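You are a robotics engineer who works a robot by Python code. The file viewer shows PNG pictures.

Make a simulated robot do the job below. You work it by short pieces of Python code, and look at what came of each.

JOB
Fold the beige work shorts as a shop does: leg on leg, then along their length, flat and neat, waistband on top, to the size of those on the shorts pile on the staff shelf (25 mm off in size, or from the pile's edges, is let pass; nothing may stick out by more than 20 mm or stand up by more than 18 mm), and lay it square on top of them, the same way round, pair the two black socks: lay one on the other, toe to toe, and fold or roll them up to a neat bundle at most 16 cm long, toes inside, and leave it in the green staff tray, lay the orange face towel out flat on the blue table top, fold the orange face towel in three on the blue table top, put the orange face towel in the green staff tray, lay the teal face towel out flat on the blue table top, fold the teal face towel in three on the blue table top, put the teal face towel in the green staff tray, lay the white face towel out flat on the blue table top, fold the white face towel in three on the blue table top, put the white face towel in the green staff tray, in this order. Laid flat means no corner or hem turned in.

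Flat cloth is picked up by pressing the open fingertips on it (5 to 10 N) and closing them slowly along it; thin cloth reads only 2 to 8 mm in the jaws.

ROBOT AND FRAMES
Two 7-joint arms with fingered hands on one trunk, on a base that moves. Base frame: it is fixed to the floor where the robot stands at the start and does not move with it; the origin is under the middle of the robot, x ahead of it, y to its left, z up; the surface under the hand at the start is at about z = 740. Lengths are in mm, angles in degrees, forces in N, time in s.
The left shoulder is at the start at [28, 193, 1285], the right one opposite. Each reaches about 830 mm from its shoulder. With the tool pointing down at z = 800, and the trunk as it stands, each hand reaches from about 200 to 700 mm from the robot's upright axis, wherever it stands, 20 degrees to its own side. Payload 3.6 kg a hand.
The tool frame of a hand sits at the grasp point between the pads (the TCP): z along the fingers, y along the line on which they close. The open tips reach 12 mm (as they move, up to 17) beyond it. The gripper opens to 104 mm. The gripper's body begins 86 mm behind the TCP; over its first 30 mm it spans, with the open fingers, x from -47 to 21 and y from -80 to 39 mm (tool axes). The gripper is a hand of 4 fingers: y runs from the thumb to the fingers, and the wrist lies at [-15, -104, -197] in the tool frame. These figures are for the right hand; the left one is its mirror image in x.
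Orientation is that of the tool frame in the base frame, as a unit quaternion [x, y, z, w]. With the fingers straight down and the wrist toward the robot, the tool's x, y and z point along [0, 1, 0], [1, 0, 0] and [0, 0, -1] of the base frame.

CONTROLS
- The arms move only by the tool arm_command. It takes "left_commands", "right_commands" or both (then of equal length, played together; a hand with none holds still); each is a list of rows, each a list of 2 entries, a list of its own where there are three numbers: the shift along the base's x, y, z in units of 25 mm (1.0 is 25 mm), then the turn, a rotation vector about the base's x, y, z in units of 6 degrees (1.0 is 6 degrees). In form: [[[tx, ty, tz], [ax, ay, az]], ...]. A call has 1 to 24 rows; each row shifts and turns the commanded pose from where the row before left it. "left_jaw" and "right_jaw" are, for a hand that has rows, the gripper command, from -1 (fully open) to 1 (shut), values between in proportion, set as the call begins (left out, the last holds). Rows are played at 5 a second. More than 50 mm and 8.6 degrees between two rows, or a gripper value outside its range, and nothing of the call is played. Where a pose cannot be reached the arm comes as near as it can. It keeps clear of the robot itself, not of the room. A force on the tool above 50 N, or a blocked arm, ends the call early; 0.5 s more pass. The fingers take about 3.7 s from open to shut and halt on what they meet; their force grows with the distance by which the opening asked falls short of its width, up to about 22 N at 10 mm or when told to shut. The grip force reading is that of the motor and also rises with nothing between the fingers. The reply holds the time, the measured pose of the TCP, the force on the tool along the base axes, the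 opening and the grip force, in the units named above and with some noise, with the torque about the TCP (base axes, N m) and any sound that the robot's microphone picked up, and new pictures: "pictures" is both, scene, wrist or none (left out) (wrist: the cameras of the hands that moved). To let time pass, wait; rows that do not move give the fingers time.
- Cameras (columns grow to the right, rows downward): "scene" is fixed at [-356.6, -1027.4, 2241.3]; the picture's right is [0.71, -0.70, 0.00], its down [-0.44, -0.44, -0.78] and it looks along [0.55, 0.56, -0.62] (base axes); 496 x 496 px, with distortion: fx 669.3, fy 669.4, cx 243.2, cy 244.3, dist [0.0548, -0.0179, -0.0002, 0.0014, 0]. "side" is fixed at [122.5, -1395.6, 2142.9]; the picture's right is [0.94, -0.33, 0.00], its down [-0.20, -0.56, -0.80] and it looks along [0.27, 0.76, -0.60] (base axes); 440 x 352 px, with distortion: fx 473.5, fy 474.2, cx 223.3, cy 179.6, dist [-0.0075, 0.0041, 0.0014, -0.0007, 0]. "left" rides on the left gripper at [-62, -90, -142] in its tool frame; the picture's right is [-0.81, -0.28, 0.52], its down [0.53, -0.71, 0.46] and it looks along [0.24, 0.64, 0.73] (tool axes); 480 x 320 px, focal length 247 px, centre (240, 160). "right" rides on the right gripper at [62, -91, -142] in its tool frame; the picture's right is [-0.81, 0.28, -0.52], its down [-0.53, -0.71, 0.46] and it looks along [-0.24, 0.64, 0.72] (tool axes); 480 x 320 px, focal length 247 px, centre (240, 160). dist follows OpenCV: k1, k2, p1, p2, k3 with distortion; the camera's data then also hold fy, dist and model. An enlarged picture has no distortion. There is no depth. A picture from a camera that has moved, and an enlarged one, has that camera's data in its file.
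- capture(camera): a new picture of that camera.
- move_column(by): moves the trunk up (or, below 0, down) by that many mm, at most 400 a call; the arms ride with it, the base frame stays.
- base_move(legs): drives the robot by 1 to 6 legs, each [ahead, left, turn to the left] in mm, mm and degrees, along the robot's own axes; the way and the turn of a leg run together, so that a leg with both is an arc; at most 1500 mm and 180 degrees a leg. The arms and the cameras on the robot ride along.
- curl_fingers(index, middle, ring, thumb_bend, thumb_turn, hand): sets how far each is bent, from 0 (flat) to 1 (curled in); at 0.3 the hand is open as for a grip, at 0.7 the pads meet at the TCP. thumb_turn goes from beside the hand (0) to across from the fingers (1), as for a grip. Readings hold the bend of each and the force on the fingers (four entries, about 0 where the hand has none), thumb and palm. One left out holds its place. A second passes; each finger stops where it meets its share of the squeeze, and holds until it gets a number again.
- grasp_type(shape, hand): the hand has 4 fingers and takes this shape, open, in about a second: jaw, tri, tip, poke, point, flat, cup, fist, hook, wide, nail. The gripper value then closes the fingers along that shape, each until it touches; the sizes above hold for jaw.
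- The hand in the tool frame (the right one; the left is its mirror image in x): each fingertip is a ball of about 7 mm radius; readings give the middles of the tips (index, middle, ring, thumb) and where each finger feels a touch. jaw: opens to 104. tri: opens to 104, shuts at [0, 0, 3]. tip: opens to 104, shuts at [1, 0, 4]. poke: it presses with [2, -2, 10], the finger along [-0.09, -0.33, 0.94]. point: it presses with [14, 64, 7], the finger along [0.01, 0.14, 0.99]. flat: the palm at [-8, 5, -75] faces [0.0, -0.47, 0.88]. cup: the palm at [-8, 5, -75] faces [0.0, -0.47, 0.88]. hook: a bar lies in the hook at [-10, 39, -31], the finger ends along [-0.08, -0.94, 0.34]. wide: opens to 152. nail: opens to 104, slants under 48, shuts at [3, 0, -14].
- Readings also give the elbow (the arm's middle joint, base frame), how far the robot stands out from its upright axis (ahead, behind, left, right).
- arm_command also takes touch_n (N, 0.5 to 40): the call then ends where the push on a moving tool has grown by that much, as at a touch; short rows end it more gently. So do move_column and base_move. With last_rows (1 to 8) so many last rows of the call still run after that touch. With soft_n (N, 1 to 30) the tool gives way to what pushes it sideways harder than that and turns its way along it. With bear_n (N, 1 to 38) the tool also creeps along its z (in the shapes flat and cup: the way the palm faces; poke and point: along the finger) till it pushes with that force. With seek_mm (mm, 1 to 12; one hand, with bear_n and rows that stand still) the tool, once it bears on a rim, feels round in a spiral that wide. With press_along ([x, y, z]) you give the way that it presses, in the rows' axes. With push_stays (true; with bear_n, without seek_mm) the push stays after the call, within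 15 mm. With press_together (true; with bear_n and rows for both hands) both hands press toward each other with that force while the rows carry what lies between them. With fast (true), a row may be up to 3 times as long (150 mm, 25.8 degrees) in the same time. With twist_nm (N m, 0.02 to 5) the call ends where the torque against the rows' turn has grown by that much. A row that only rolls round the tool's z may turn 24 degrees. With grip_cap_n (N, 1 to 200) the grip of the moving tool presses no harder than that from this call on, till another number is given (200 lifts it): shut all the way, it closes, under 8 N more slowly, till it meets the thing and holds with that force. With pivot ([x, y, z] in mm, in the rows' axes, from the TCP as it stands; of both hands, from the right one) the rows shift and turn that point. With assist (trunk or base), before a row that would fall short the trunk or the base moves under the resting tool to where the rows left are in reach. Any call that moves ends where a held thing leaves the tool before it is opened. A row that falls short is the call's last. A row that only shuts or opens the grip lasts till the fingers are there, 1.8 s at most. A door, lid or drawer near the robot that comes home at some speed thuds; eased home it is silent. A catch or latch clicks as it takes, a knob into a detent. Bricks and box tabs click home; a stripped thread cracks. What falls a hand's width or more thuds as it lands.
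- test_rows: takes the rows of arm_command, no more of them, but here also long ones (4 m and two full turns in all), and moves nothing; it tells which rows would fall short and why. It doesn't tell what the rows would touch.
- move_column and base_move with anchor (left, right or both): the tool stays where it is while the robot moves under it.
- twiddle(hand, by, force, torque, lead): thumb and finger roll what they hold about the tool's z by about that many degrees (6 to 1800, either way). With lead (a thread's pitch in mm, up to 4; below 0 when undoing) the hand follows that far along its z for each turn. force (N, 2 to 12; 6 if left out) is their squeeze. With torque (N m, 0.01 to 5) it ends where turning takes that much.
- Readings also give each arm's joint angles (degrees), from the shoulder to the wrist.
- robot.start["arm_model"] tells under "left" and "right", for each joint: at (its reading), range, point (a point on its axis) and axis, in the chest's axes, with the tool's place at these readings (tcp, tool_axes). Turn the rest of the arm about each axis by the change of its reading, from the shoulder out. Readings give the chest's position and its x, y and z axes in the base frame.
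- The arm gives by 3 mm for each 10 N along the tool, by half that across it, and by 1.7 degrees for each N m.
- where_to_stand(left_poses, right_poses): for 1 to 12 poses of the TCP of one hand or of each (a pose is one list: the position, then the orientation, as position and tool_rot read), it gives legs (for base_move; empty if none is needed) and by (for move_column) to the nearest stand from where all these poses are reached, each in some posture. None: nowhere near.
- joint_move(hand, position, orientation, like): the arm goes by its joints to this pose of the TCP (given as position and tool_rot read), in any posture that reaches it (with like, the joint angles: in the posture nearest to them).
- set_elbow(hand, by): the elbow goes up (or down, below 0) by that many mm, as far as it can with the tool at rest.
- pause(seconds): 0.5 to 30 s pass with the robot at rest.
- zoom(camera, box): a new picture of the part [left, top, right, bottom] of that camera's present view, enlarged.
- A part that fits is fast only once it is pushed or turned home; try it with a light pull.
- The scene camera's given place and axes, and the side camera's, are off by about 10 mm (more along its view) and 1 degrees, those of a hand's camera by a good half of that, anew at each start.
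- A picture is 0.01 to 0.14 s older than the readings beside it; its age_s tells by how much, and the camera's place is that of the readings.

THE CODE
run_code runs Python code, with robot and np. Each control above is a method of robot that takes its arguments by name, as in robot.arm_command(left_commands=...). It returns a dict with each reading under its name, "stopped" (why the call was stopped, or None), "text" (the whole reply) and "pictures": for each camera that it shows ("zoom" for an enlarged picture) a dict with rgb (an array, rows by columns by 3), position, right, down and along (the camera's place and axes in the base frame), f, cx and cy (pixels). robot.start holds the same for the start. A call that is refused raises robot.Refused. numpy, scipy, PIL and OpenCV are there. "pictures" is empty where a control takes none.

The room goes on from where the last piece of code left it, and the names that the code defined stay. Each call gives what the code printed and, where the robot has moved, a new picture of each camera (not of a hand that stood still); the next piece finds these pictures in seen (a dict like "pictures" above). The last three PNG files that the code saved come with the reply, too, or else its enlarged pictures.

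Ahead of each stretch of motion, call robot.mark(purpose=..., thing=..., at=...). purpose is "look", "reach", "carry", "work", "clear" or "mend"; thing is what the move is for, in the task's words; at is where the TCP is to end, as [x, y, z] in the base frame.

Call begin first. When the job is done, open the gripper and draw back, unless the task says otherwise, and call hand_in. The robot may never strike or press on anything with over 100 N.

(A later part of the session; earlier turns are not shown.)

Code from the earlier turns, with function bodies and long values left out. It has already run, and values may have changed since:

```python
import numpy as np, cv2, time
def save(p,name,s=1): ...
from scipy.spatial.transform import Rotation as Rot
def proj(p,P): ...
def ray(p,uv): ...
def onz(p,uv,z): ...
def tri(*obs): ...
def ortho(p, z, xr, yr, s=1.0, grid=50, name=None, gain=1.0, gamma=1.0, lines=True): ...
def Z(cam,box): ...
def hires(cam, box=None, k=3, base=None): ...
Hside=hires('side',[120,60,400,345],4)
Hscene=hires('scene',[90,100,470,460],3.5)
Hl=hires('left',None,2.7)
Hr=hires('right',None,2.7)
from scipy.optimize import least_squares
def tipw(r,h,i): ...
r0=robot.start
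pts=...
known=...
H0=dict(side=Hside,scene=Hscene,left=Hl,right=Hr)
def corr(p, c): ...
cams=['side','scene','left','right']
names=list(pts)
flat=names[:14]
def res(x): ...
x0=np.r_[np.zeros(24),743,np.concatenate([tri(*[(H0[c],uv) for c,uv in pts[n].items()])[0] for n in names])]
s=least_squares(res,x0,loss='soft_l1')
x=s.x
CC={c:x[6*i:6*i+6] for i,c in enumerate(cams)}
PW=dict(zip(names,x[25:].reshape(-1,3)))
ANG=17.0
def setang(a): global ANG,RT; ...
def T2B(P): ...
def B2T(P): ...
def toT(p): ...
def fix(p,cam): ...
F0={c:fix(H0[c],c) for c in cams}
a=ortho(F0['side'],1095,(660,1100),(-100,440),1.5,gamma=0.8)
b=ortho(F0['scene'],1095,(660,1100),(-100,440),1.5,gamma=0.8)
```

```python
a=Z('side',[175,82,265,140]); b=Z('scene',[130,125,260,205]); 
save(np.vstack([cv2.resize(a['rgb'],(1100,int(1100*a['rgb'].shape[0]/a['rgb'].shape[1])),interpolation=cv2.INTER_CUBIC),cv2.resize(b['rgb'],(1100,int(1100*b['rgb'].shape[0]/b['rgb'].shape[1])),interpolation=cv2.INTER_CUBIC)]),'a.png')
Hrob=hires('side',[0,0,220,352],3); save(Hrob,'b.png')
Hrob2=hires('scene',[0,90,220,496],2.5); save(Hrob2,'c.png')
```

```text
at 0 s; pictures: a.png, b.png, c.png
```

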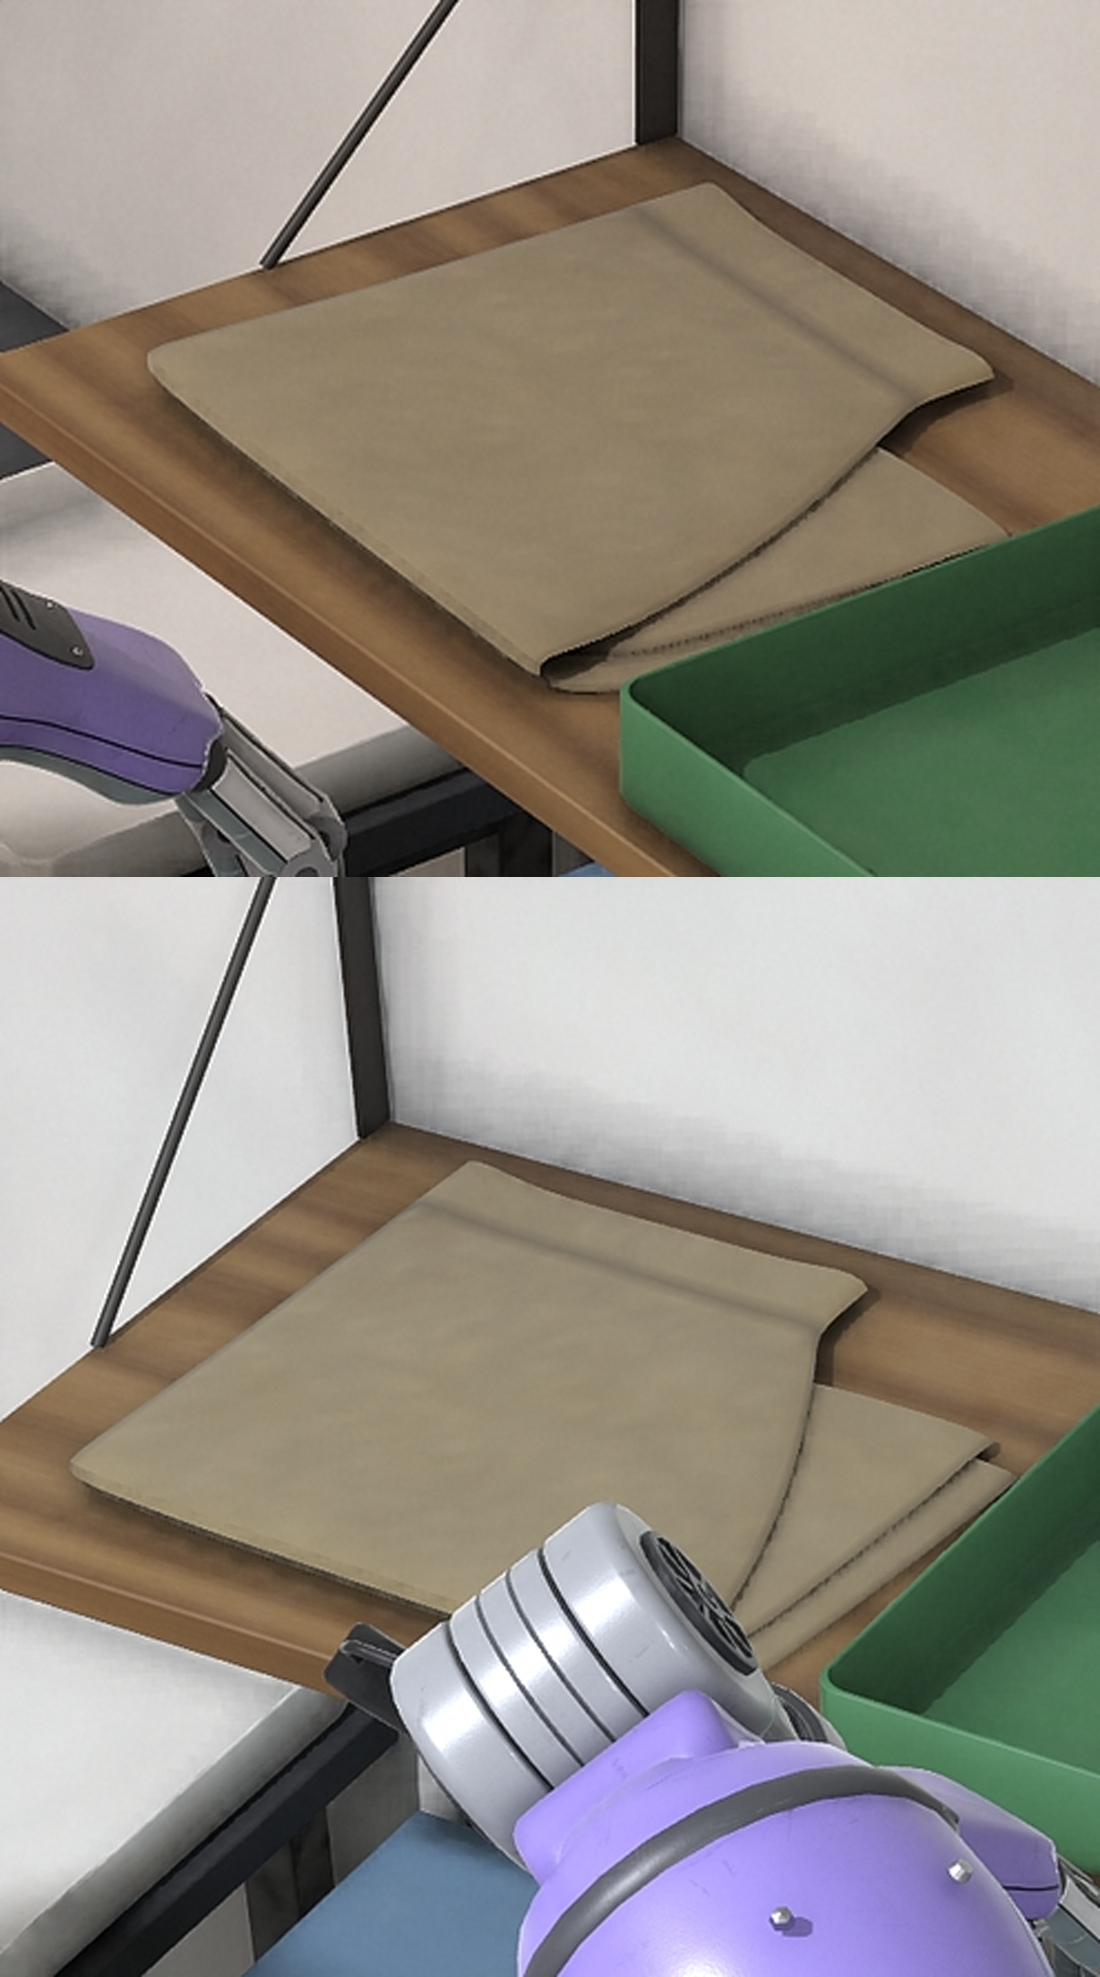

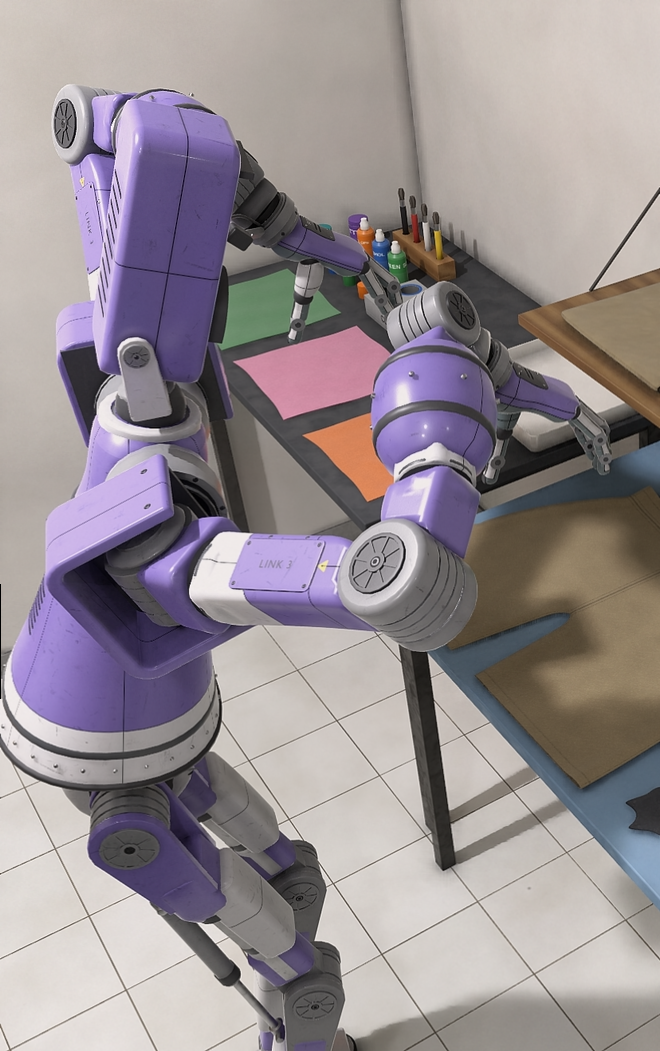

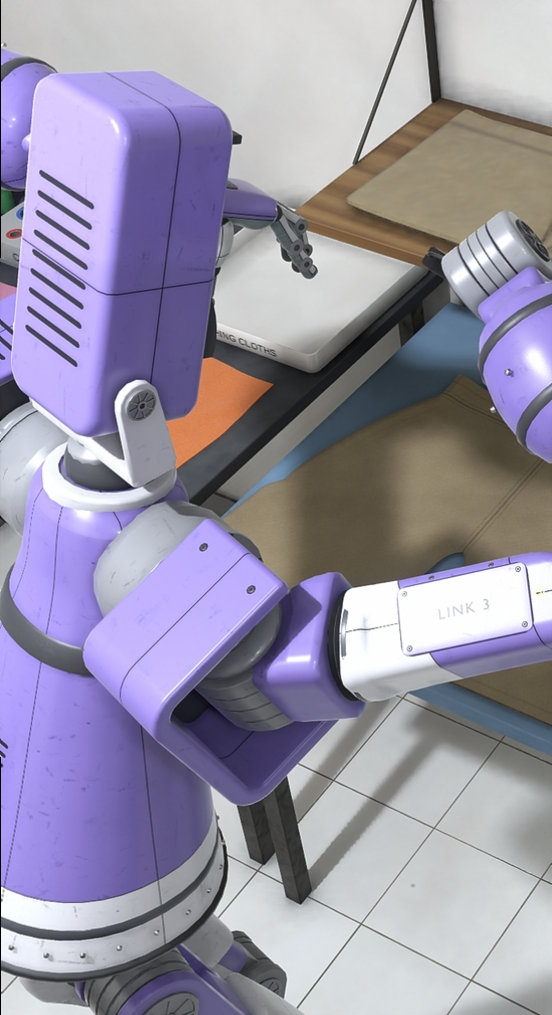

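```python
AM=robot.start['arm_model']
def rotm(a,th):
    a=np.asarray(a)/np.linalg.norm(a);K=np.array([[0,-a[2],a[1]],[a[2],0,-a[0]],[-a[1],a[0],0]])
    return np.eye(3)+np.sin(th)*K+(1-np.cos(th))*K@K
def fk(h,q):
    m=AM[h];R=np.eye(3);t=np.zeros(3);P=[];Ax=[]
    for i in range(7):
        p=np.array(m['point'][i]);P.append(R@p+t);Ax.append(R@np.array(m['axis'][i]))
        Ri=rotm(m['axis'][i],np.radians(q[i]-m['at'][i])); t=t+R@(p-Ri@p); R=R@Ri
    return R@np.array(m['tcp'])+t, R@np.array(m['tool_axes']).T, np.array(P),np.array(Ax)
for h in ('left','right'):
    for q in ([0]*7,[30,0,0,0,0,0,0],[0,30,0,0,0,0,0],[0,0,0,90,0,0,0],[0,0,30,90,0,0,0],[0,0,0,90,0,30,0]):
        p,R,P,Ax=fk(h,q); print(h,q,p,'el',P[3],'wr',P[5],'y',np.round(R[:,1],2).tolist(),'z',np.round(R[:,2],2).tolist())
R0=Rot.from_matrix(np.array([[0,1,0],[1,0,0],[0,0,-1]]).T)
def ori(yaw=0,pitch=0,roll=0,lean=0,side=0):
    # table frame. pitch: about closing-normal (fingers forward along tool y); roll about tool y; then yaw; lean: fingers toward +u ; side: fingers toward +v
    return Rot.from_euler('x',side,degrees=True)*Rot.from_euler('y',-lean,degrees=True)*Rot.from_euler('z',yaw,degrees=True)*Rot.from_euler('x',roll,degrees=True)*Rot.from_euler('y',-pitch,degrees=True)*R0
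def pose7(P,R): return list(map(float,T2B(P)))+list(map(float,(RT*R).as_quat()))
def wts(L=None,R=None):
    kw={}
    if L: kw['left_poses']=[pose7(*a) for a in L]
    if R: kw['right_poses']=[pose7(*a) for a in R]
    r=robot.where_to_stand(**kw); print(r['text']); return r
r=wts([([420,365,752],ori(-90))],[([850,255,752],ori(90,lean=35))]); print(r.keys())
r=wts([([420,-240,752],ori(-90))],[([850,-130,752],ori(90,lean=35))])
r=wts([([1000,300,1400],ori(0,45)),([760,300,1130],ori(0,45))],[([1000,60,1400],ori(0,45)),([760,60,1130],ori(0,45))])
r=wts(None,[([950,-250,770],ori(0,20))])
```

```text
left [0, 0, 0, 0, 0, 0, 0] [ -15.5  177.7 -820.4] el [  49.1  192.6 -312. ] wr [  19.9  192.7 -600.1] y [0.8, 0.0, -0.6] z [-0.6, -0.0, -0.8]
left [30, 0, 0, 0, 0, 0, 0] [ 399.5  177.7 -728.3] el [ 201.2  192.6 -255.7] wr [ 320.   192.7 -519.7] y [0.99, 0.0, -0.12] z [-0.12, -0.0, -0.99]
left [0, 30, 0, 0, 0, 0, 0] [ -15.5  589.9 -718. ] el [  49.1  348.6 -270.2] wr [  19.9  492.7 -519.7] y [0.8, 0.3, -0.52] z [-0.6, 0.4, -0.69]
left [0, 0, 0, 90, 0, 0, 0] [ 557.5  177.7 -376.7] el [  49.1  192.6 -312. ] wr [ 337.2  192.7 -341.3] y [0.6, -0.0, 0.8] z [0.8, 0.0, -0.6]
left [0, 0, 30, 90, 0, 0, 0] [ 493.   448.4 -376.7] el [  45.2  207.2 -312. ] wr [ 294.6  351.3 -341.2] y [0.52, 0.3, 0.8] z [0.69, 0.4, -0.6]
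left [0, 0, 0, 90, 0, 30, 0] [ 545.7  177.7 -261.7] el [  49.1  192.6 -312. ] wr [ 337.2  192.7 -341.3] y [0.12, 0.0, 0.99] z [0.99, 0.0, -0.12]
right [0, 0, 0, 0, 0, 0, 0] [ -15.2 -177.5 -820.4] el [  49.1 -192.7 -312. ] wr [  20.1 -192.5 -600. ] y [0.8, 0.0, -0.6] z [-0.6, 0.0, -0.8]
right [30, 0, 0, 0, 0, 0, 0] [ 399.8 -177.5 -728.1] el [ 201.2 -192.7 -255.6] wr [ 320.  -192.5 -519.6] y [0.99, 0.0, -0.12] z [-0.12, 0.0, -0.99]
right [0, 30, 0, 0, 0, 0, 0] [ -15.2 -589.8 -718. ] el [  49.1 -348.6 -270.2] wr [  20.1 -492.5 -519.6] y [0.8, -0.3, -0.52] z [-0.6, -0.4, -0.69]
right [0, 0, 0, 90, 0, 0, 0] [ 557.6 -177.6 -376.3] el [  49.1 -192.7 -312. ] wr [ 337.2 -192.6 -341. ] y [0.6, -0.0, 0.8] z [0.8, -0.0, -0.6]
right [0, 0, 30, 90, 0, 0, 0] [ 493.  -448.4 -376.3] el [  45.2 -207.2 -312. ] wr [ 294.7 -351.2 -341.1] y [0.52, -0.3, 0.8] z [0.69, -0.4, -0.6]
right [0, 0, 0, 90, 0, 30, 0] [ 545.7 -177.6 -261.3] el [  49.1 -192.7 -312. ] wr [ 337.2 -192.6 -341. ] y [0.12, -0.0, 0.99] z [0.99, -0.0, -0.12]
legs: [[300.0, 150.0, 0.0], [0.0, 0.0, 15.0]]
by: -200.0
dict_keys(['stopped', 'text', 'legs', 'by', 'pictures'])
legs: [[225.0, 75.0, 0.0]]
by: -300.0
legs: [[300.0, 75.0, 0.0], [0.0, 0.0, 15.0]]
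by: 0.0
legs: [[300.0, 75.0, 0.0]]
by: -200.0
at 0 s; pictures: scene, side
```

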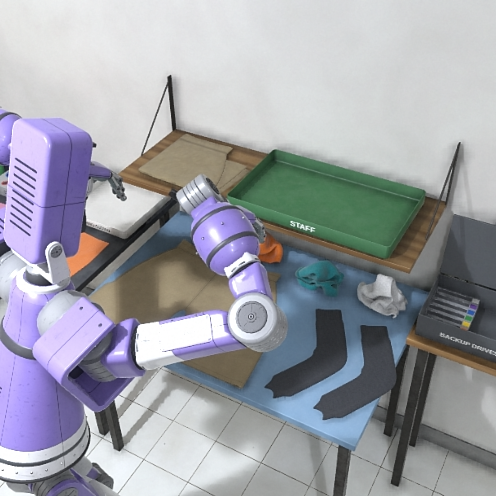

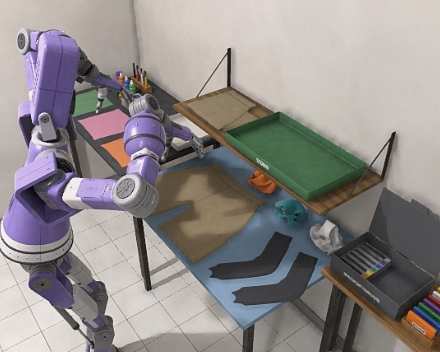

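```python
def ony(p,uv,y,ax=1):
    d=ray(p,uv); return p['position']+d*(y-p['position'][ax])/d[ax]
c=corr(Hrob,CC['side'])
for n,uv,y in [('hip',(121,850),-150),('knee',(314,1008),-150),('skirt front',(221,715),0),('skirt side',(110,770),-170),('knee L',(302,895),50),('chest front',(212,660),0)]:
    print(n,ony(c,uv,y))
Fs,Fc=F0['side'],F0['scene']
def t2(a,b): 
    X,e=tri((Fs,a),(Fc,b)); return X,np.round(e,1)
print('shelf FR top',t2((799,609),(1124,595)),'bot',t2((798,621),(1122,608)))
print('shelf BR top',t2((1050,470),(1250,364)))
print('shelf BL',t2((440,106),(303,101)))
print('strut foot L',t2((307,147),(183,194)),'R',t2((907,547),(1181,490)))
print('tray rim FL',t2((423,286),(484,333)),'BL',t2((638,207),(651,173)),'BR',t2((981,414),(1178,318)),'FR',t2((753,528),(1050,517)))
print('tray foot FR',t2((751,562),(1043,557)))
print('tray in BL',t2((637,240),(655,212)))
print('pile FL',t2((270,181),(172,245)),'pile hip',t2((507,207),(480,209)))
print('orange corner',t2((624,512),(670,571)))
print('teal top',t2((690,556),(820,565)),'white top',t2((835,640),(1030,615)))
print('box corner',t2((846,770),(1154,754)))
for z in (1085,1090,1095): print(z,onz(Fs,(799,609),z),onz(Fc,(1124,595),z),onz(Fs,(211,180),z),onz(Fc,(100,260),z))
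```

```text
hip [-112.1 -150.   869.6]
knee [  51.4 -150.   482.4]
skirt front [ 22.5   0.  905.9]
skirt side [ -91.5 -170.  1015.1]
knee L [ 62.9  50.  481.5]
chest front [ 28.9   0.  996.3]
shelf FR top (array([ 704.1, -588.3, 1083.7]), array([0.8, 0.8])) bot (array([ 705.4, -588.3, 1069.6]), array([0.6, 0.6]))
shelf BR top (array([1042. , -587.3, 1080.1]), array([1.1, 1.1]))
shelf BL (array([1046.2,  368.6, 1085.5]), array([0.3, 0.3]))
strut foot L (array([ 841.8,  367.8, 1090.1]), array([1.1, 1.1])) R (array([ 839. , -589.4, 1087.8]), array([0.3, 0.3]))
tray rim FL (array([ 718.8,  -31.8, 1132.9]), array([0.3, 0.3])) BL (array([1012.9,  -37.1, 1130.1]), array([0.1, 0.1])) BR (array([ 996.8, -531. , 1134.4]), array([0.8, 0.8])) FR (array([ 705.8, -524.5, 1132.2]), array([0.1, 0.1]))
tray foot FR (array([ 711.9, -522.1, 1088.7]), array([0.6, 0.6]))
tray in BL (array([1009.1,  -43.5, 1092.5]), array([0.1, 0.1]))
pile FL (array([ 756.5,  318.1, 1094.4]), array([0.9, 0.9])) pile hip (array([ 940.1,  102.3, 1092.9]), array([0., 0.]))
orange corner (array([978. , -81.8, 722.8]), array([18.9, 18.9]))
teal top (array([ 908.9, -267.3,  831.6]), array([0.4, 0.4])) white top (array([ 929.3, -462.2,  835.6]), array([1.4, 1.4]))
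box corner (array([ 767.3, -621.3,  876.6]), array([0.5, 0.5]))
1085 [ 704.  -588.6 1085. ] [ 701.4 -589.  1085. ] [ 710.   376.1 1085. ] [ 718.9  372.3 1085. ]
1090 [ 699.3 -592.3 1090. ] [ 695.6 -590.2 1090. ] [ 705.3  367.9 1090. ] [ 713.   366.9 1090. ]
1095 [ 694.6 -596.  1095. ] [ 689.8 -591.4 1095. ] [ 700.6  359.6 1095. ] [ 707.1  361.6 1095. ]
at 0 s; pictures: none, as the robot has not moved
```

```python
LOG=[]
def rec(r):
    global last
    last=r; LOG.append({k:v for k,v in r.items() if k!='pictures'}); return r
last=robot.start
def tp(h,r=None):
    r=r or last; return B2T(r[h+'_position']), RT.inv()*Rot.from_quat(r[h+'_tool_rot'])
def chest(r=None):
    r=r or last; return B2T(r['chest position']), RT.inv().as_matrix()@np.array(r['chest axes']).T
def st(r=None,hs=('left','right')):
    r=r or last
    b=r['robot x, y, heading']; c,A=chest(r)
    print('t',r['t'],'stopped',r['stopped'],'| base',B2T([b[0],b[1],0])[:2],round(b[2]-ANG,1),'chest',c,'bow',round(np.degrees(np.arcsin(-A[2,0])),1),r['trunk travel left (down, up)'])
    for h in hs:
        p,R=tp(h,r); M=R.as_matrix()
        print(' ',h,p,'y',np.round(M[:,1],2).tolist(),'z',np.round(M[:,2],2).tolist(),'F',B2T(r[h+'_force']),'w',r[h+'_grip_width'],'gf',r[h+'_grip_force'],'ff',r[h+'_finger forces'],'\n     el',B2T(r[h+'_elbow']),'q',r[h+'_joint angles'])
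def mark(purpose,thing,at): robot.mark(purpose=purpose,thing=thing,at=[float(a) for a in T2B(at)])
mark('reach','beige work shorts',[850,255,760])
r=rec(robot.move_column(by=-200)); print(r['text']); st()
```

```text
t: 1.5
left_position: [290.7, 130.6, 1224.3]
left_tool_rot: [0.705, 0.706, -0.049, -0.049]
left_force: [-0.4, -0.1, -0.6]
left_ft_torque: [0.0, -0.09, 0.01]
left_grip_width: 103.9
left_grip_force: 0.0
left_shape: jaw
left_bend: [0.3, 0.3, 0.3, 0.3, 0.97]
left_finger forces: [0.0, 0.0, 0.0, 0.0, 0.0, 0.1]
left_fingertips: [[-6.1, 58.3, 2.9], [10.8, 58.3, 4.1], [28.8, 60.2, 0.1], [0.0, -59.3, 1.3]]
left_joint angles: [20.0, 131.3, 59.3, 135.2, 124.8, -77.7, 72.9]
left_elbow: [99.0, 410.0, 1422.0]
left hand out of reach, approached as far as the arm can: row 1 (row 1: the arm would meet the robot's body; short by 124.0 mm and 0.0 degrees)
right_position: [422.6, -146.4, 1210.8]
right_tool_rot: [0.708, 0.707, 0.001, 0.001]
right_force: [-0.1, 0.0, 0.0]
right_ft_torque: [0.01, -0.02, 0.0]
right_grip_width: 103.7
right_grip_force: 0.0
right_shape: jaw
right_bend: [0.3, 0.3, 0.3, 0.3, 0.97]
right_finger forces: [0.0, 0.1, 0.0, 0.0, 0.0, 0.0]
right_fingertips: [[6.1, 58.0, 3.0], [-11.6, 59.0, 3.9], [-28.1, 59.3, 0.4], [0.4, -58.6, 2.4]]
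right_joint angles: [135.3, 50.9, -67.3, 124.8, 86.2, -103.6, 71.4]
right_elbow: [264.0, -418.0, 1284.0]
trunk travel left (down, up): [-431.0, 105.0]
robot x, y, heading: [-0.4, -2.0, -0.2]
stands out: [500.0, 260.0, 480.0, 490.0]
chest position: [44.8, 0.1, 1208.0]
chest axes: [[0.9034, 0.0, -0.4287], [0.0, 1.0, -0.0001], [0.4287, 0.0001, 0.9034]]
the left hand was carried 31.0 mm aside
t 1.5 stopped None | base [-1.  -1.8] -17.2 chest [  42.9  -13.  1208. ] bow 25.4 [-431.0, 105.0]
  left [ 316.2   39.9 1224.3] y [0.95, -0.29, -0.14] z [-0.13, 0.04, -0.99] F [-0.4  0.  -0.6] w 103.9 gf 0.0 ff [0.0, 0.0, 0.0, 0.0, 0.0, 0.1] 
     el [ 214.5  363.1 1422. ] q [20.0, 131.3, 59.3, 135.2, 124.8, -77.7, 72.9]
  right [ 361.3 -263.6 1210.8] y [0.96, -0.29, 0.0] z [0.0, -0.0, -1.0] F [-0.1  0.   0. ] w 103.7 gf 0.0 ff [0.0, 0.1, 0.0, 0.0, 0.0, 0.0] 
     el [ 130.3 -476.9 1284. ] q [135.3, 50.9, -67.3, 124.8, 86.2, -103.6, 71.4]
at 1 s; pictures: scene, right, left, side
```

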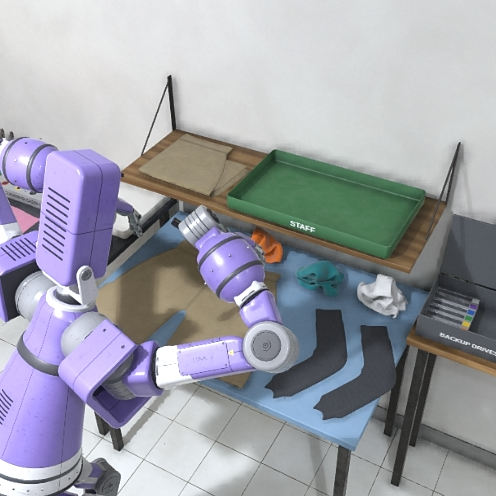

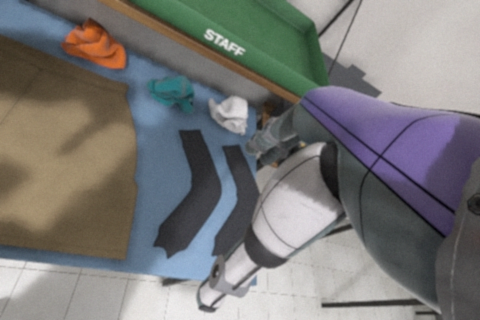

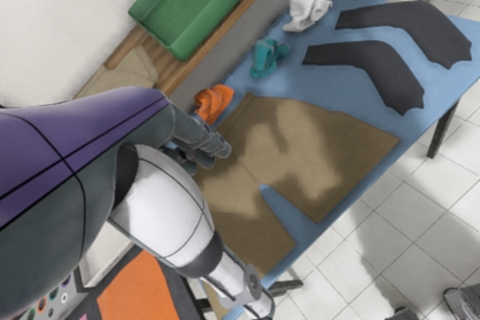

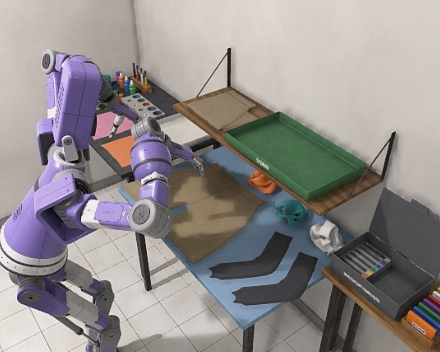

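```python
def ik(h,P,R,q0,qref=None,wref=0.02,it=60,elb=None):
    # P,R in chest frame (R matrix)
    lim=np.array(AM[h]['range']); q=np.array(q0,float)
    for k in range(it):
        p,Rm,J,Ax=fk(h,q)
        e=np.r_[P-p,200*Rot.from_matrix(R@Rm.T).as_rotvec()]
        Jm=np.vstack([np.cross(Ax,p-J).T,200*Ax.T])*np.pi/180
        Ji=Jm.T@np.linalg.inv(Jm@Jm.T+0.05*np.eye(6))
        dq=Ji@e
        g=np.zeros(7)
        if qref is not None: g+=wref*5*(np.array(qref)-q)
        g+=np.clip(lim[:,0]+10-q,0,None)*0.3-np.clip(q-lim[:,1]+10,0,None)*0.3
        dq+=(np.eye(7)-Ji@Jm)@g*(k<it-6)
        m=np.abs(dq).max()
        if m>15: dq*=15/m
        q=np.clip(q+dq,lim[:,0]+1,lim[:,1]-1)
        if m<0.02 and k>3: break
    p,Rm,J,Ax=fk(h,q)
    return q,np.linalg.norm(np.r_[P-p,200*Rot.from_matrix(R@Rm.T).as_rotvec()])
def chest_at(base,cx=44.8,cz=1208,bow=25.4):
    Rz=Rot.from_euler('z',base[2],degrees=True)
    return np.array([base[0],base[1],0])+Rz.apply([cx,0,cz]),(Rz*Rot.from_euler('y',bow,degrees=True)).as_matrix()
def spheres(h,q,C):
    p,R,J,Ax=fk(h,q); c,A=C; S=[]
    for t in (0.45,0.7,1): S.append((J[1]+(J[3]-J[1])*t,58))
    for t,r in ((0.25,55),(0.58,75),(1,52)): S.append((J[3]+(J[5]-J[3])*t,r))
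    m=1 if h=='right' else -1
    for l,r in (([-15,-71,-153],42),([-12,-35,-110],42),([-12,5,-75],38),([-12,25,-35],30),([0,-45,-60],22),([62,-91,-142],26)):
        S.append((p+R@(np.array(l)*[m,1,1]),r))
    return np.array([c+A@s for s,_ in S]),np.array([r for _,r in S])
BOX={'shelf':([706,-592,1066],[1045,370,1098]),'tray':([708,-532,1084],[1012,-30,1134]),'wall':([1045,-2000,0],[1200,2000,2500]),'table':([368,-600,715],[1030,378,741]),'box':([765,-1000,700],[1040,-615,880]),'btab':([735,-1100,760],[1040,-603,795]),'black':([350,405,740],[1040,1500,800])}
def boxd(P,b):
    lo,hi=np.array(b[0]),np.array(b[1]); d=np.maximum(lo-P,P-hi); return np.linalg.norm(np.maximum(d,0),axis=-1)+np.minimum(d.max(-1),0)
def segd(P,a,b):
    a=np.array(a,float);b=np.array(b,float);t=np.clip((P-a)@(b-a)/((b-a)@(b-a)),0,1); return np.linalg.norm(P-a-t[:,None]*(b-a),axis=1)
def clear(S,C):
    P,r=S; o={k:(boxd(P,b)-r) for k,b in BOX.items()}
    o['strutL']=segd(P,[840,368,1086],[1041,368,1285])-r-5;o['strutR']=segd(P,[840,-589,1086],[1041,-589,1285])-r-5
    k=min(o,key=lambda k:o[k].min())
    c,A=C; L=(P-c)@A; L2=L*[1,0.72,1]
    body=min((segd(L2,[0,0,-30],[0,0,-420])-r-105)[2:].min(),(segd(L,[30,0,150],[30,0,380])-r-100).min())
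    return (k,int(o[k].argmin()),round(o[k].min())),round(body)
QN={'left':[40,35,-10,80,0,0,0],'right':[40,35,-10,80,0,0,0]}
def solve(h,P,R,C,q0=None,qref=None):
    c,A=C
    return ik(h,A.T@(np.array(P,float)-c),A.T@R.as_matrix(),QN[h] if q0 is None else q0,QN[h] if qref is None else qref)
def evalpath(pathL,pathR,bases,verbose=True,**kw):
    q={'left':None,'right':None}; worst=0
    for i in range(len(pathL or pathR)):
        C=chest_at(bases[i] if np.ndim(bases)==2 else bases,**kw); S={}; line=''
        for h,pa in (('left',pathL),('right',pathR)):
            if not pa: continue
            q[h],e=solve(h,*pa[i],C,q[h]); S[h]=spheres(h,q[h],C); worst=max(worst,e)
            line+=f"{h[0]} e={e:.0f} q={np.round(q[h]).astype(int).tolist()} {clear(S[h],C)} | "
        if len(S)==2:
            d=(np.linalg.norm(S['left'][0][:,None]-S['right'][0][None],axis=2)-S['left'][1][:,None]-S['right'][1][None]).min(); line+=f'arms {d:.0f}'
        if verbose: print(i,line)
    return worst
ths=np.radians([0,30,60,90,120,150,180])
pL=[([430,64+295*np.cos(t),752+280*np.sin(t)],ori(-20,side=np.interp(t,[0,np.pi],[0,25]))) for t in ths]
pR=[([840,64+185*np.cos(t),752+165*np.sin(t)],ori(0,pitch=45*np.sin(t)**0.5 if t<1.6 else np.interp(t,[1.6,3.15],[45,20]),side=np.interp(t,[0,np.pi],[0,35]))) for t in ths]
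for b in ([200,0,15],[220,-60,25],[220,60,0]):
    print(b); evalpath(pL,pR,b)
```

```text
[200, 0, 15]
0 l e=0 q=[5, 82, -30, 121, 31, -18, 26] (('black', 8, 7), 174) | r e=46 q=[79, -21, -16, 20, -31, -50, 58] (('shelf', 4, 23), 87) | arms 252
1 l e=43 q=[33, 103, -46, 143, 30, -32, 47] (('black', 9, 98), 140) | r e=1 q=[58, -18, -29, 55, -58, -51, 76] (('shelf', 5, 82), 119) | arms 161
2 l e=197 q=[40, 82, -15, 143, 58, -80, 47] (('shelf', 8, 168), 145) | r e=0 q=[44, -16, -19, 81, -64, -42, 66] (('shelf', 6, 69), 92) | arms 189
3 l e=68 q=[116, 10, -79, 143, 71, -114, 99] (('shelf', 9, 167), -45) | r e=8 q=[34, -22, 1, 99, -43, -25, 36] (('shelf', 6, 60), 51) | arms 30
4 l e=2 q=[115, -22, -90, 127, 65, -114, 104] (('shelf', 2, 156), -37) | r e=0 q=[32, -8, 6, 106, -9, -36, 24] (('shelf', 5, 61), 73) | arms -22
5 l e=97 q=[5, -22, -81, 97, -60, -101, 11] (('table', 9, 87), -105) | r e=0 q=[29, 11, 6, 99, 13, -34, 29] (('shelf', 5, 89), 103) | arms -70
6 l e=129 q=[11, -22, -78, 66, -55, -87, 33] (('table', 8, -34), -74) | r e=0 q=[31, 26, -6, 80, 37, -21, 28] (('table', 9, 8), 138) | arms 20
[220, -60, 25]
0 l e=0 q=[17, 71, -27, 110, 75, -30, -27] (('black', 8, 7), 194) | r e=28 q=[80, -19, -16, 19, -32, -53, 64] (('shelf', 4, 17), 89) | arms 253
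1 l e=0 q=[24, 95, -28, 136, 62, -32, 10] (('black', 9, 123), 156) | r e=0 q=[59, -15, -28, 55, -60, -58, 80] (('shelf', 5, 82), 122) | arms 144
2 l e=115 q=[46, 72, -18, 143, 64, -80, 27] (('shelf', 9, 196), 144) | r e=0 q=[44, -13, -20, 83, -68, -51, 72] (('shelf', 6, 69), 99) | arms 155
3 l e=94 q=[105, 20, -70, 143, 67, -114, 80] (('shelf', 9, 147), -13) | r e=1 q=[32, -22, 1, 102, -59, -30, 52] (('shelf', 6, 59), 41) | arms 46
4 l e=2 q=[115, -20, -90, 137, 64, -114, 101] (('shelf', 2, 162), -72) | r e=0 q=[27, -15, 12, 113, -18, -36, 25] (('shelf', 5, 61), 41) | arms -11
5 l e=17 q=[-8, -22, -83, 109, -65, -92, -1] (('table', 9, 143), -153) | r e=0 q=[22, 2, 15, 108, 5, -36, 30] (('table', 2, 88), 59) | arms -77
6 l e=19 q=[-2, -22, -76, 79, -64, -78, 21] (('table', 9, 1), -124) | r e=0 q=[20, 17, 9, 92, 25, -25, 31] (('table', 9, 8), 90) | arms -46
[220, 60, 0]
0 l e=0 q=[-44, 49, 16, 132, 30, -26, 8] (('black', 8, 7), 103) | r e=174 q=[83, -22, -31, 6, -23, -44, 59] (('table', 9, -4), 78) | arms 302
1 l e=177 q=[-51, 28, 42, 143, 45, -56, -4] (('black', 9, 9), 82) | r e=1042 q=[-65, -22, -110, 3, -102, -114, 171] (('table', 0, 451), 77) | arms 225
2 l e=481 q=[-65, 11, 63, 143, 44, -77, 6] (('black', 9, 161), 93) | r e=252 q=[55, -22, -88, 3, -83, -52, 171] (('table', 5, -55), 87) | arms 306
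3 l e=128 q=[-40, -22, -93, 143, -90, -82, -34] (('table', 9, 266), -116) | r e=299 q=[47, -22, -86, 3, -81, -72, 171] (('table', 5, -24), 65) | arms -50
4 l e=105 q=[2, -22, -80, 123, -75, -112, -5] (('table', 9, 187), -117) | r e=417 q=[34, -22, -87, 3, -82, -79, 171] (('table', 4, -42), 17) | arms -67
5 l e=146 q=[17, -22, -78, 90, -55, -111, 25] (('table', 9, 60), -49) | r e=483 q=[26, -22, -88, 3, -82, -80, 171] (('table', 4, 7), -15) | arms -87
6 l e=200 q=[23, -22, -76, 57, -47, -96, 46] (('table', 8, -40), -22) | r e=518 q=[21, -22, -90, 3, -84, -77, 171] (('table', 4, 43), -37) | arms -65
at 1 s; pictures: none, as the robot has not moved
```

```python
def fold1(ths,sideL=20,sideR=30,yawL=0):
    pL=[([432,64+298*np.cos(t),752+270*np.sin(t)],ori(yawL,side=np.interp(t,[0,np.pi],[0,sideL]))) for t in ths]
    pR=[([840,64+185*np.cos(t),752+165*np.sin(t)],ori(0,pitch=40*np.sin(t)**0.5 if t<1.6 else np.interp(t,[1.6,3.15],[40,10]),side=np.interp(t,[0,np.pi],[0,sideR]))) for t in ths]
    return pL,pR
ths=np.radians([0,30,60,90,120,150,180])
pL,pR=fold1(ths)
for hd,u,v0,v1 in ((40,215,10,-400),(50,215,0,-420),(30,215,40,-400)):
    bs=[[u,v,hd] for v in (v0,v0,v0+(v1-v0)*0.15,(v0+v1)/2,v1-(v1-v0)*0.15,v1,v1)]
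    print(hd,u,v0,v1); evalpath(pL,pR,bs)
```

```text
40 215 10 -400
0 l e=0 q=[29, 44, -36, 118, 34, -55, 5] (('black', 9, 1), 162) | r e=0 q=[58, -2, -3, 63, -27, -69, 47] (('table', 9, 16), 149) | arms 218
1 l e=0 q=[39, 43, -33, 141, 34, -83, 17] (('black', 9, 113), 124) | r e=0 q=[41, -11, 2, 90, -53, -53, 51] (('shelf', 5, 68), 98) | arms 130
2 l e=56 q=[61, 32, -40, 143, 40, -111, 33] (('black', 2, 198), 107) | r e=0 q=[38, -14, 3, 99, -59, -48, 52] (('shelf', 5, 54), 83) | arms 112
3 l e=57 q=[77, 32, -47, 143, 50, -114, 45] (('shelf', 9, 198), 71) | r e=0 q=[44, -12, -5, 92, -64, -53, 66] (('shelf', 6, 44), 104) | arms 90
4 l e=60 q=[66, 29, -51, 143, 32, -114, 36] (('shelf', 8, 203), 89) | r e=0 q=[50, -14, -3, 82, -56, -54, 67] (('shelf', 5, 34), 121) | arms 46
5 l e=32 q=[18, 7, -47, 143, -18, -100, -8] (('table', 9, 124), 13) | r e=0 q=[49, -15, 6, 79, -43, -46, 59] (('shelf', 5, 56), 116) | arms 28
6 l e=0 q=[-2, 5, -44, 126, -32, -63, -6] (('table', 9, 18), -27) | r e=0 q=[47, -13, 17, 71, -23, -36, 45] (('table', 9, 9), 117) | arms 38
50 215 0 -420
0 l e=0 q=[39, 34, -42, 110, 38, -59, -5] (('black', 9, 1), 164) | r e=0 q=[52, 4, 5, 72, -25, -72, 46] (('table', 9, 16), 159) | arms 215
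1 l e=0 q=[48, 33, -41, 133, 36, -85, 10] (('black', 9, 113), 136) | r e=0 q=[38, -9, 12, 96, -52, -53, 48] (('shelf', 5, 68), 92) | arms 127
2 l e=8 q=[65, 23, -45, 143, 41, -108, 26] (('black', 2, 218), 74) | r e=0 q=[36, -13, 14, 105, -57, -47, 49] (('shelf', 5, 54), 78) | arms 92
3 l e=13 q=[77, 23, -49, 143, 47, -112, 33] (('shelf', 9, 215), 45) | r e=0 q=[41, -9, 4, 98, -64, -53, 64] (('shelf', 6, 44), 103) | arms 81
4 l e=18 q=[64, 19, -49, 143, 31, -114, 22] (('shelf', 9, 219), 63) | r e=0 q=[48, -11, 5, 88, -56, -54, 65] (('shelf', 5, 34), 124) | arms 44
5 l e=0 q=[28, 8, -51, 142, -8, -100, -7] (('table', 9, 153), 32) | r e=0 q=[47, -13, 16, 85, -43, -46, 57] (('shelf', 5, 56), 117) | arms 29
6 l e=0 q=[6, 7, -49, 123, -25, -65, -10] (('table', 9, 18), -5) | r e=0 q=[45, -9, 23, 77, -22, -38, 46] (('table', 9, 9), 117) | arms 39
30 215 40 -400
0 l e=0 q=[13, 48, -26, 126, 25, -52, 16] (('black', 9, 1), 134) | r e=0 q=[60, -7, -8, 57, -27, -66, 46] (('table', 9, 16), 136) | arms 215
1 l e=56 q=[24, 47, -24, 143, 27, -84, 24] (('black', 9, 62), 115) | r e=0 q=[42, -14, -5, 86, -53, -50, 49] (('shelf', 5, 68), 94) | arms 152
2 l e=108 q=[56, 39, -38, 143, 39, -114, 44] (('black', 9, 169), 126) | r e=0 q=[39, -15, -5, 95, -58, -47, 52] (('shelf', 5, 54), 81) | arms 117
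3 l e=101 q=[77, 43, -46, 143, 53, -114, 57] (('shelf', 9, 178), 99) | r e=0 q=[46, -14, -14, 85, -64, -52, 69] (('shelf', 6, 44), 105) | arms 93
4 l e=104 q=[60, 40, -46, 143, 33, -114, 43] (('shelf', 8, 192), 124) | r e=0 q=[55, -16, -15, 72, -56, -54, 73] (('shelf', 5, 34), 125) | arms 60
5 l e=72 q=[10, 10, -40, 143, -22, -99, -7] (('table', 9, 88), 10) | r e=0 q=[54, -17, -6, 68, -46, -45, 67] (('shelf', 5, 56), 122) | arms 47
6 l e=0 q=[-8, 4, -37, 129, -35, -62, -2] (('table', 9, 18), -35) | r e=0 q=[53, -17, 8, 59, -29, -32, 51] (('table', 9, 9), 124) | arms 56
at 1 s; pictures: none, as the robot has not moved
```

```python
Hl=fix(hires('left',None,2.7),'left'); save(Hl,'a.png')
Hs=fix(hires('side',[100,100,230,235],5),'side'); save(Hs,'b.png')
Hc=fix(hires('scene',[80,150,240,330],5),'scene'); save(Hc,'c.png')
```

```text
at 1 s; pictures: a.png, b.png, c.png
```

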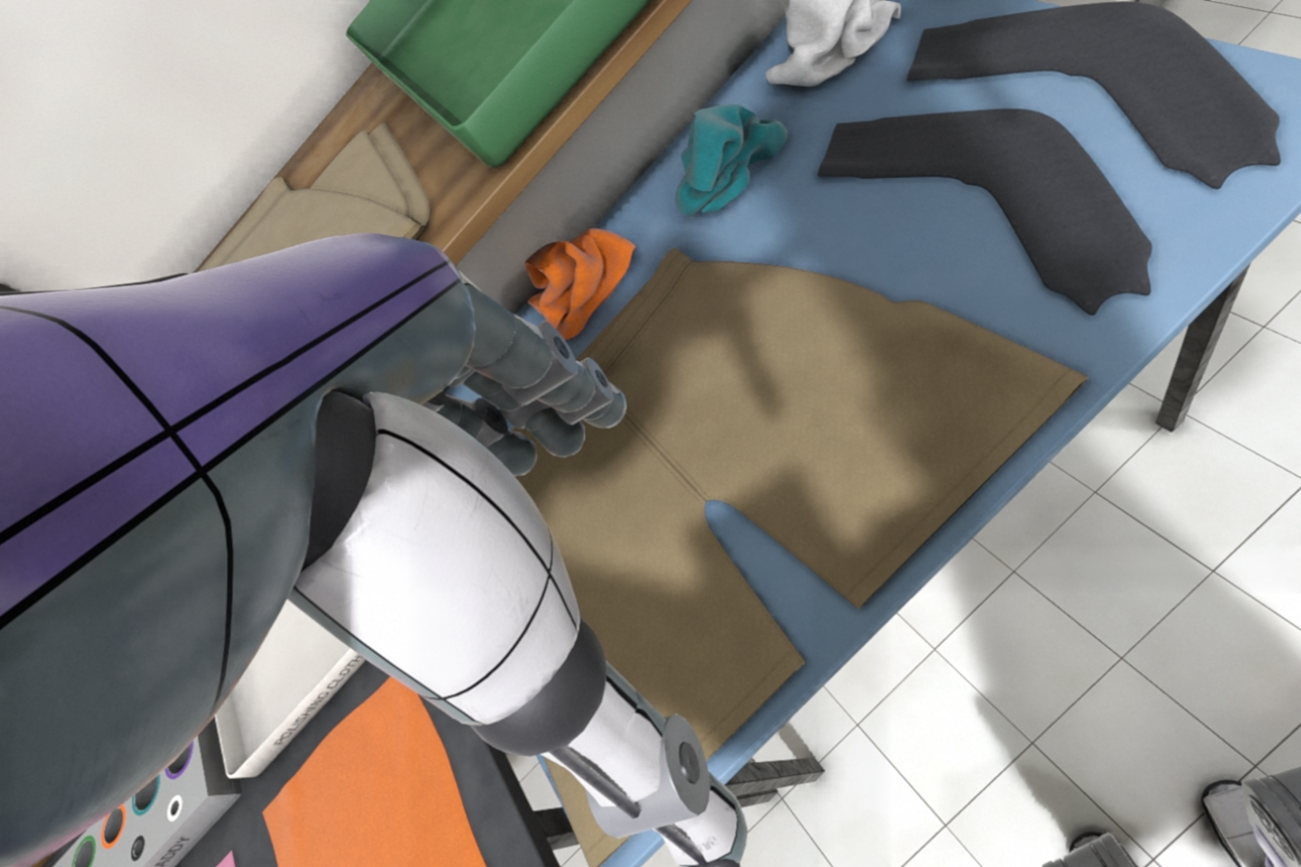

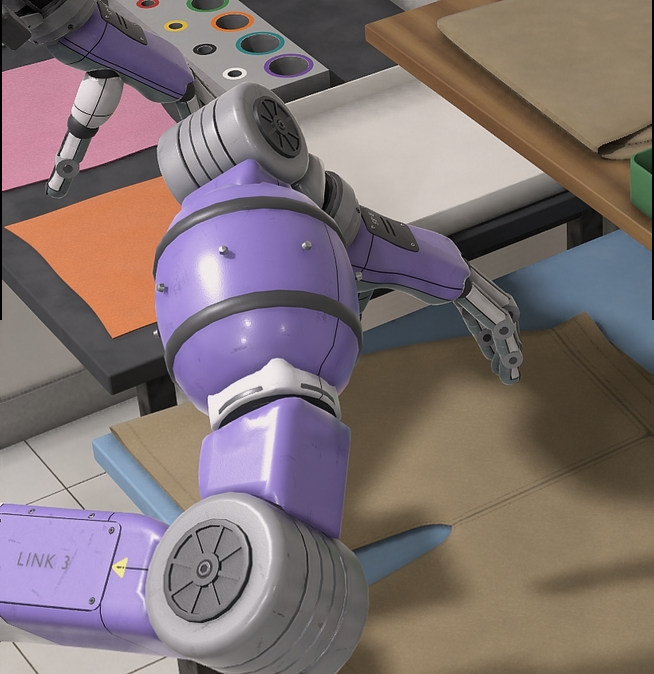

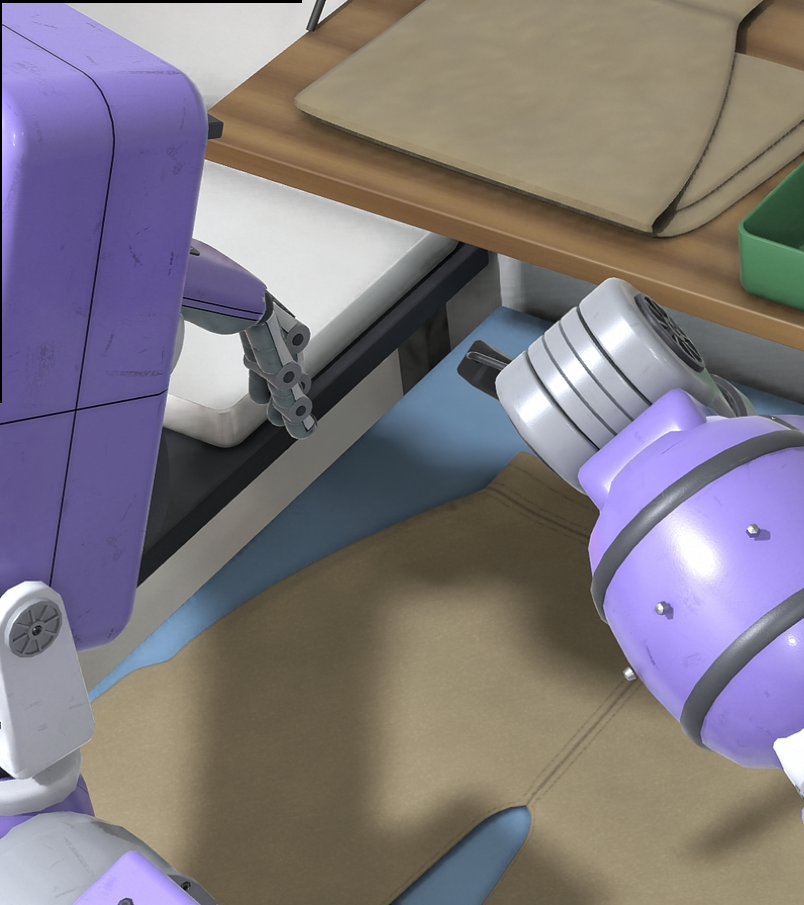

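```python
for z in (760,780,800,820,840):
    print(z,onz(Hs,(111,378),z),onz(Hs,(570,195),z),onz(Hc,(478,248),z),onz(Hc,(150,552),z),onz(Hl,(500,745),z))
print('hem corner',onz(Hs,(109,427),742),'table corner',onz(Hs,(92,443),740),'waist',onz(Hs,(585,312),742),onz(Hc,(524,452),742),'crotch',onz(Hs,(451,526),742),onz(Hc,(528,806),742),onz(Hl,(708,501),742))
print('left cam hem',onz(Hl,(590,866),742),onz(Hl,(805,662),742),onz(Hl,(862,606),742),onz(Hl,(1087,377),742))
print('toes',onz(Hl,(1205,790),20),onz(Hl,(1085,838),20), 'leg foot',onz(Hl,(820,765),0))
```

```text
760 [426.5 436.4 760. ] [987.6 439.6 760. ] [1061.   416.7  760. ] [652.6 416.4 760. ] [550.2 402.1 760. ]
780 [416.2 410.4 780. ] [969.2 413.5 780. ] [1037.9  399.3  780. ] [635. 399. 780.] [539.9 389.  780. ]
800 [405.9 384.3 800. ] [950.8 387.3 800. ] [1014.9  382.   800. ] [617.5 381.7 800. ] [529.7 375.9 800. ]
820 [395.6 358.2 820. ] [932.4 361.2 820. ] [991.8 364.6 820. ] [599.9 364.3 820. ] [519.4 362.8 820. ]
840 [385.2 332.1 840. ] [914.1 335.  840. ] [968.8 347.3 840. ] [582.4 347.  840. ] [509.2 349.7 840. ]
hem corner [397.3 388.4 742. ] table corner [373.5 377.8 740. ] waist [883.4 268.2 742. ] [883.3 260.9 742. ] crotch [581.5  63.1 742. ] [580.1  61.3 742. ] [581.3  63.4 742. ]
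left cam hem [402.3 385.9 742. ] [394.2 100.6 742. ] [393.3  27.6 742. ] [ 394.6 -253.2  742. ]
toes [ 53.1 -99.9  20. ] [104.8  73.6  20. ] leg foot [432.1 327.5   0. ]
at 1 s; pictures: none, as the robot has not moved
```

```python
BOX['black']=([395,368,782],[1040,1500,815]); BOX['wtray']=([680,385,810],[1040,700,860])
def margin(h,q):
    lim=np.array(AM[h]['range']); return min((q-lim[:,0]).min(),(lim[:,1]-q).min())
def score(pl,pr,b,**kw):
    C=chest_at(b,**kw); S={};m=[];qs={}
    for h,pa in (('left',pl),('right',pr)):
        if pa is None: continue
        q,e=solve(h,*pa,C); S[h]=spheres(h,q,C); qs[h]=q
        cl,body=clear((S[h][0][:8],S[h][1][:8]),C)
        m+= [min(margin(h,q),15)*3-e*2, cl[2], body, (q[3]-20)*2]
    if len(S)==2: m.append((np.linalg.norm(S['left'][0][:,None]-S['right'][0][None],axis=2)-S['left'][1][:,None]-S['right'][1][None]).min())
    return min(m)
def fold1(ths,yawL=0,s0=25,s1=20,hL=260):
    pL=[([432,64+280*np.cos(t),752+hL*np.sin(t)],ori(yawL,side=np.interp(t,[0,1,2.2,np.pi],[s0,0,0,s1]))) for t in ths]
    pR=[([840,64+185*np.cos(t),752+165*np.sin(t)],ori(np.interp(t,[0,np.pi],[10,10]),pitch=40*np.sin(t)**0.5 if t<1.6 else np.interp(t,[1.6,3.15],[40,10]),side=np.interp(t,[0,np.pi],[0,25]))) for t in ths]
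    return pL,pR
ths=np.radians([0,50,90,130,180]); pL,pR=fold1(ths)
t=time.time()
for hd in (45,60):
  for u in (170,220):
    print('hd',hd,'u',u)
    vs=np.arange(0,-601,-75)
    print('   ',vs)
    for i in range(5): print('   ',[int(score(pL[i],pR[i],[u,v,hd])) for v in vs])
print(time.time()-t)
```

```text
hd 45 u 170
    [   0  -75 -150 -225 -300 -375 -450 -525 -600]
    [31, 6, -40, -151, -284, -401, -590, -734, -833]
    [12, 31, 44, -1792, -49, -187, -322, -473, -587]
    [-122, -12, 6, 22, 44, -1820, -85, -226, -374]
    [-118, -119, -70, -16, 2, 16, 38, -9, -124]
    [-277, -138, -137, -117, -77, -24, 37, -17, -111]
hd 45 u 220
    [   0  -75 -150 -225 -300 -375 -450 -525 -600]
    [31, 31, -27, -140, -262, -396, -540, -655, -819]
    [-74, 4, 36, 44, -31, -237, -376, -492, -665]
    [-156, -97, -92, -25, 24, -1299, -1054, -322, -407]
    [-111, -157, -117, -70, -88, -55, 12, 38, -134]
    [-131, -140, -140, -133, -92, -33, 31, 44, -32]
hd 60 u 170
    [   0  -75 -150 -225 -300 -375 -450 -525 -600]
    [31, 31, -17, -56, -171, -301, -433, -625, -688]
    [32, 44, 44, -171, 19, -42, -165, -309, -419]
    [-61, -6, 16, 27, 23, -186, 14, -72, -197]
    [-93, -152, -75, -7, 16, 39, 39, 39, -42]
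    [-183, -130, -147, -131, -81, -20, 41, 44, -6]
hd 60 u 220
    [   0  -75 -150 -225 -300 -375 -450 -525 -600]
    [31, 31, 31, -48, -160, -243, -394, -529, -713]
    [14, 26, 44, 44, -227, -40, -136, -258, -399]
    [-55, -17, 7, 18, 44, -883, -73, -52, -166]
    [-86, -149, -117, -37, 5, 20, 39, 39, 9]
    [-90, -113, -150, -150, -95, -28, 39, 44, 33]
4.868900299072266
at 1 s; pictures: none, as the robot has not moved
```

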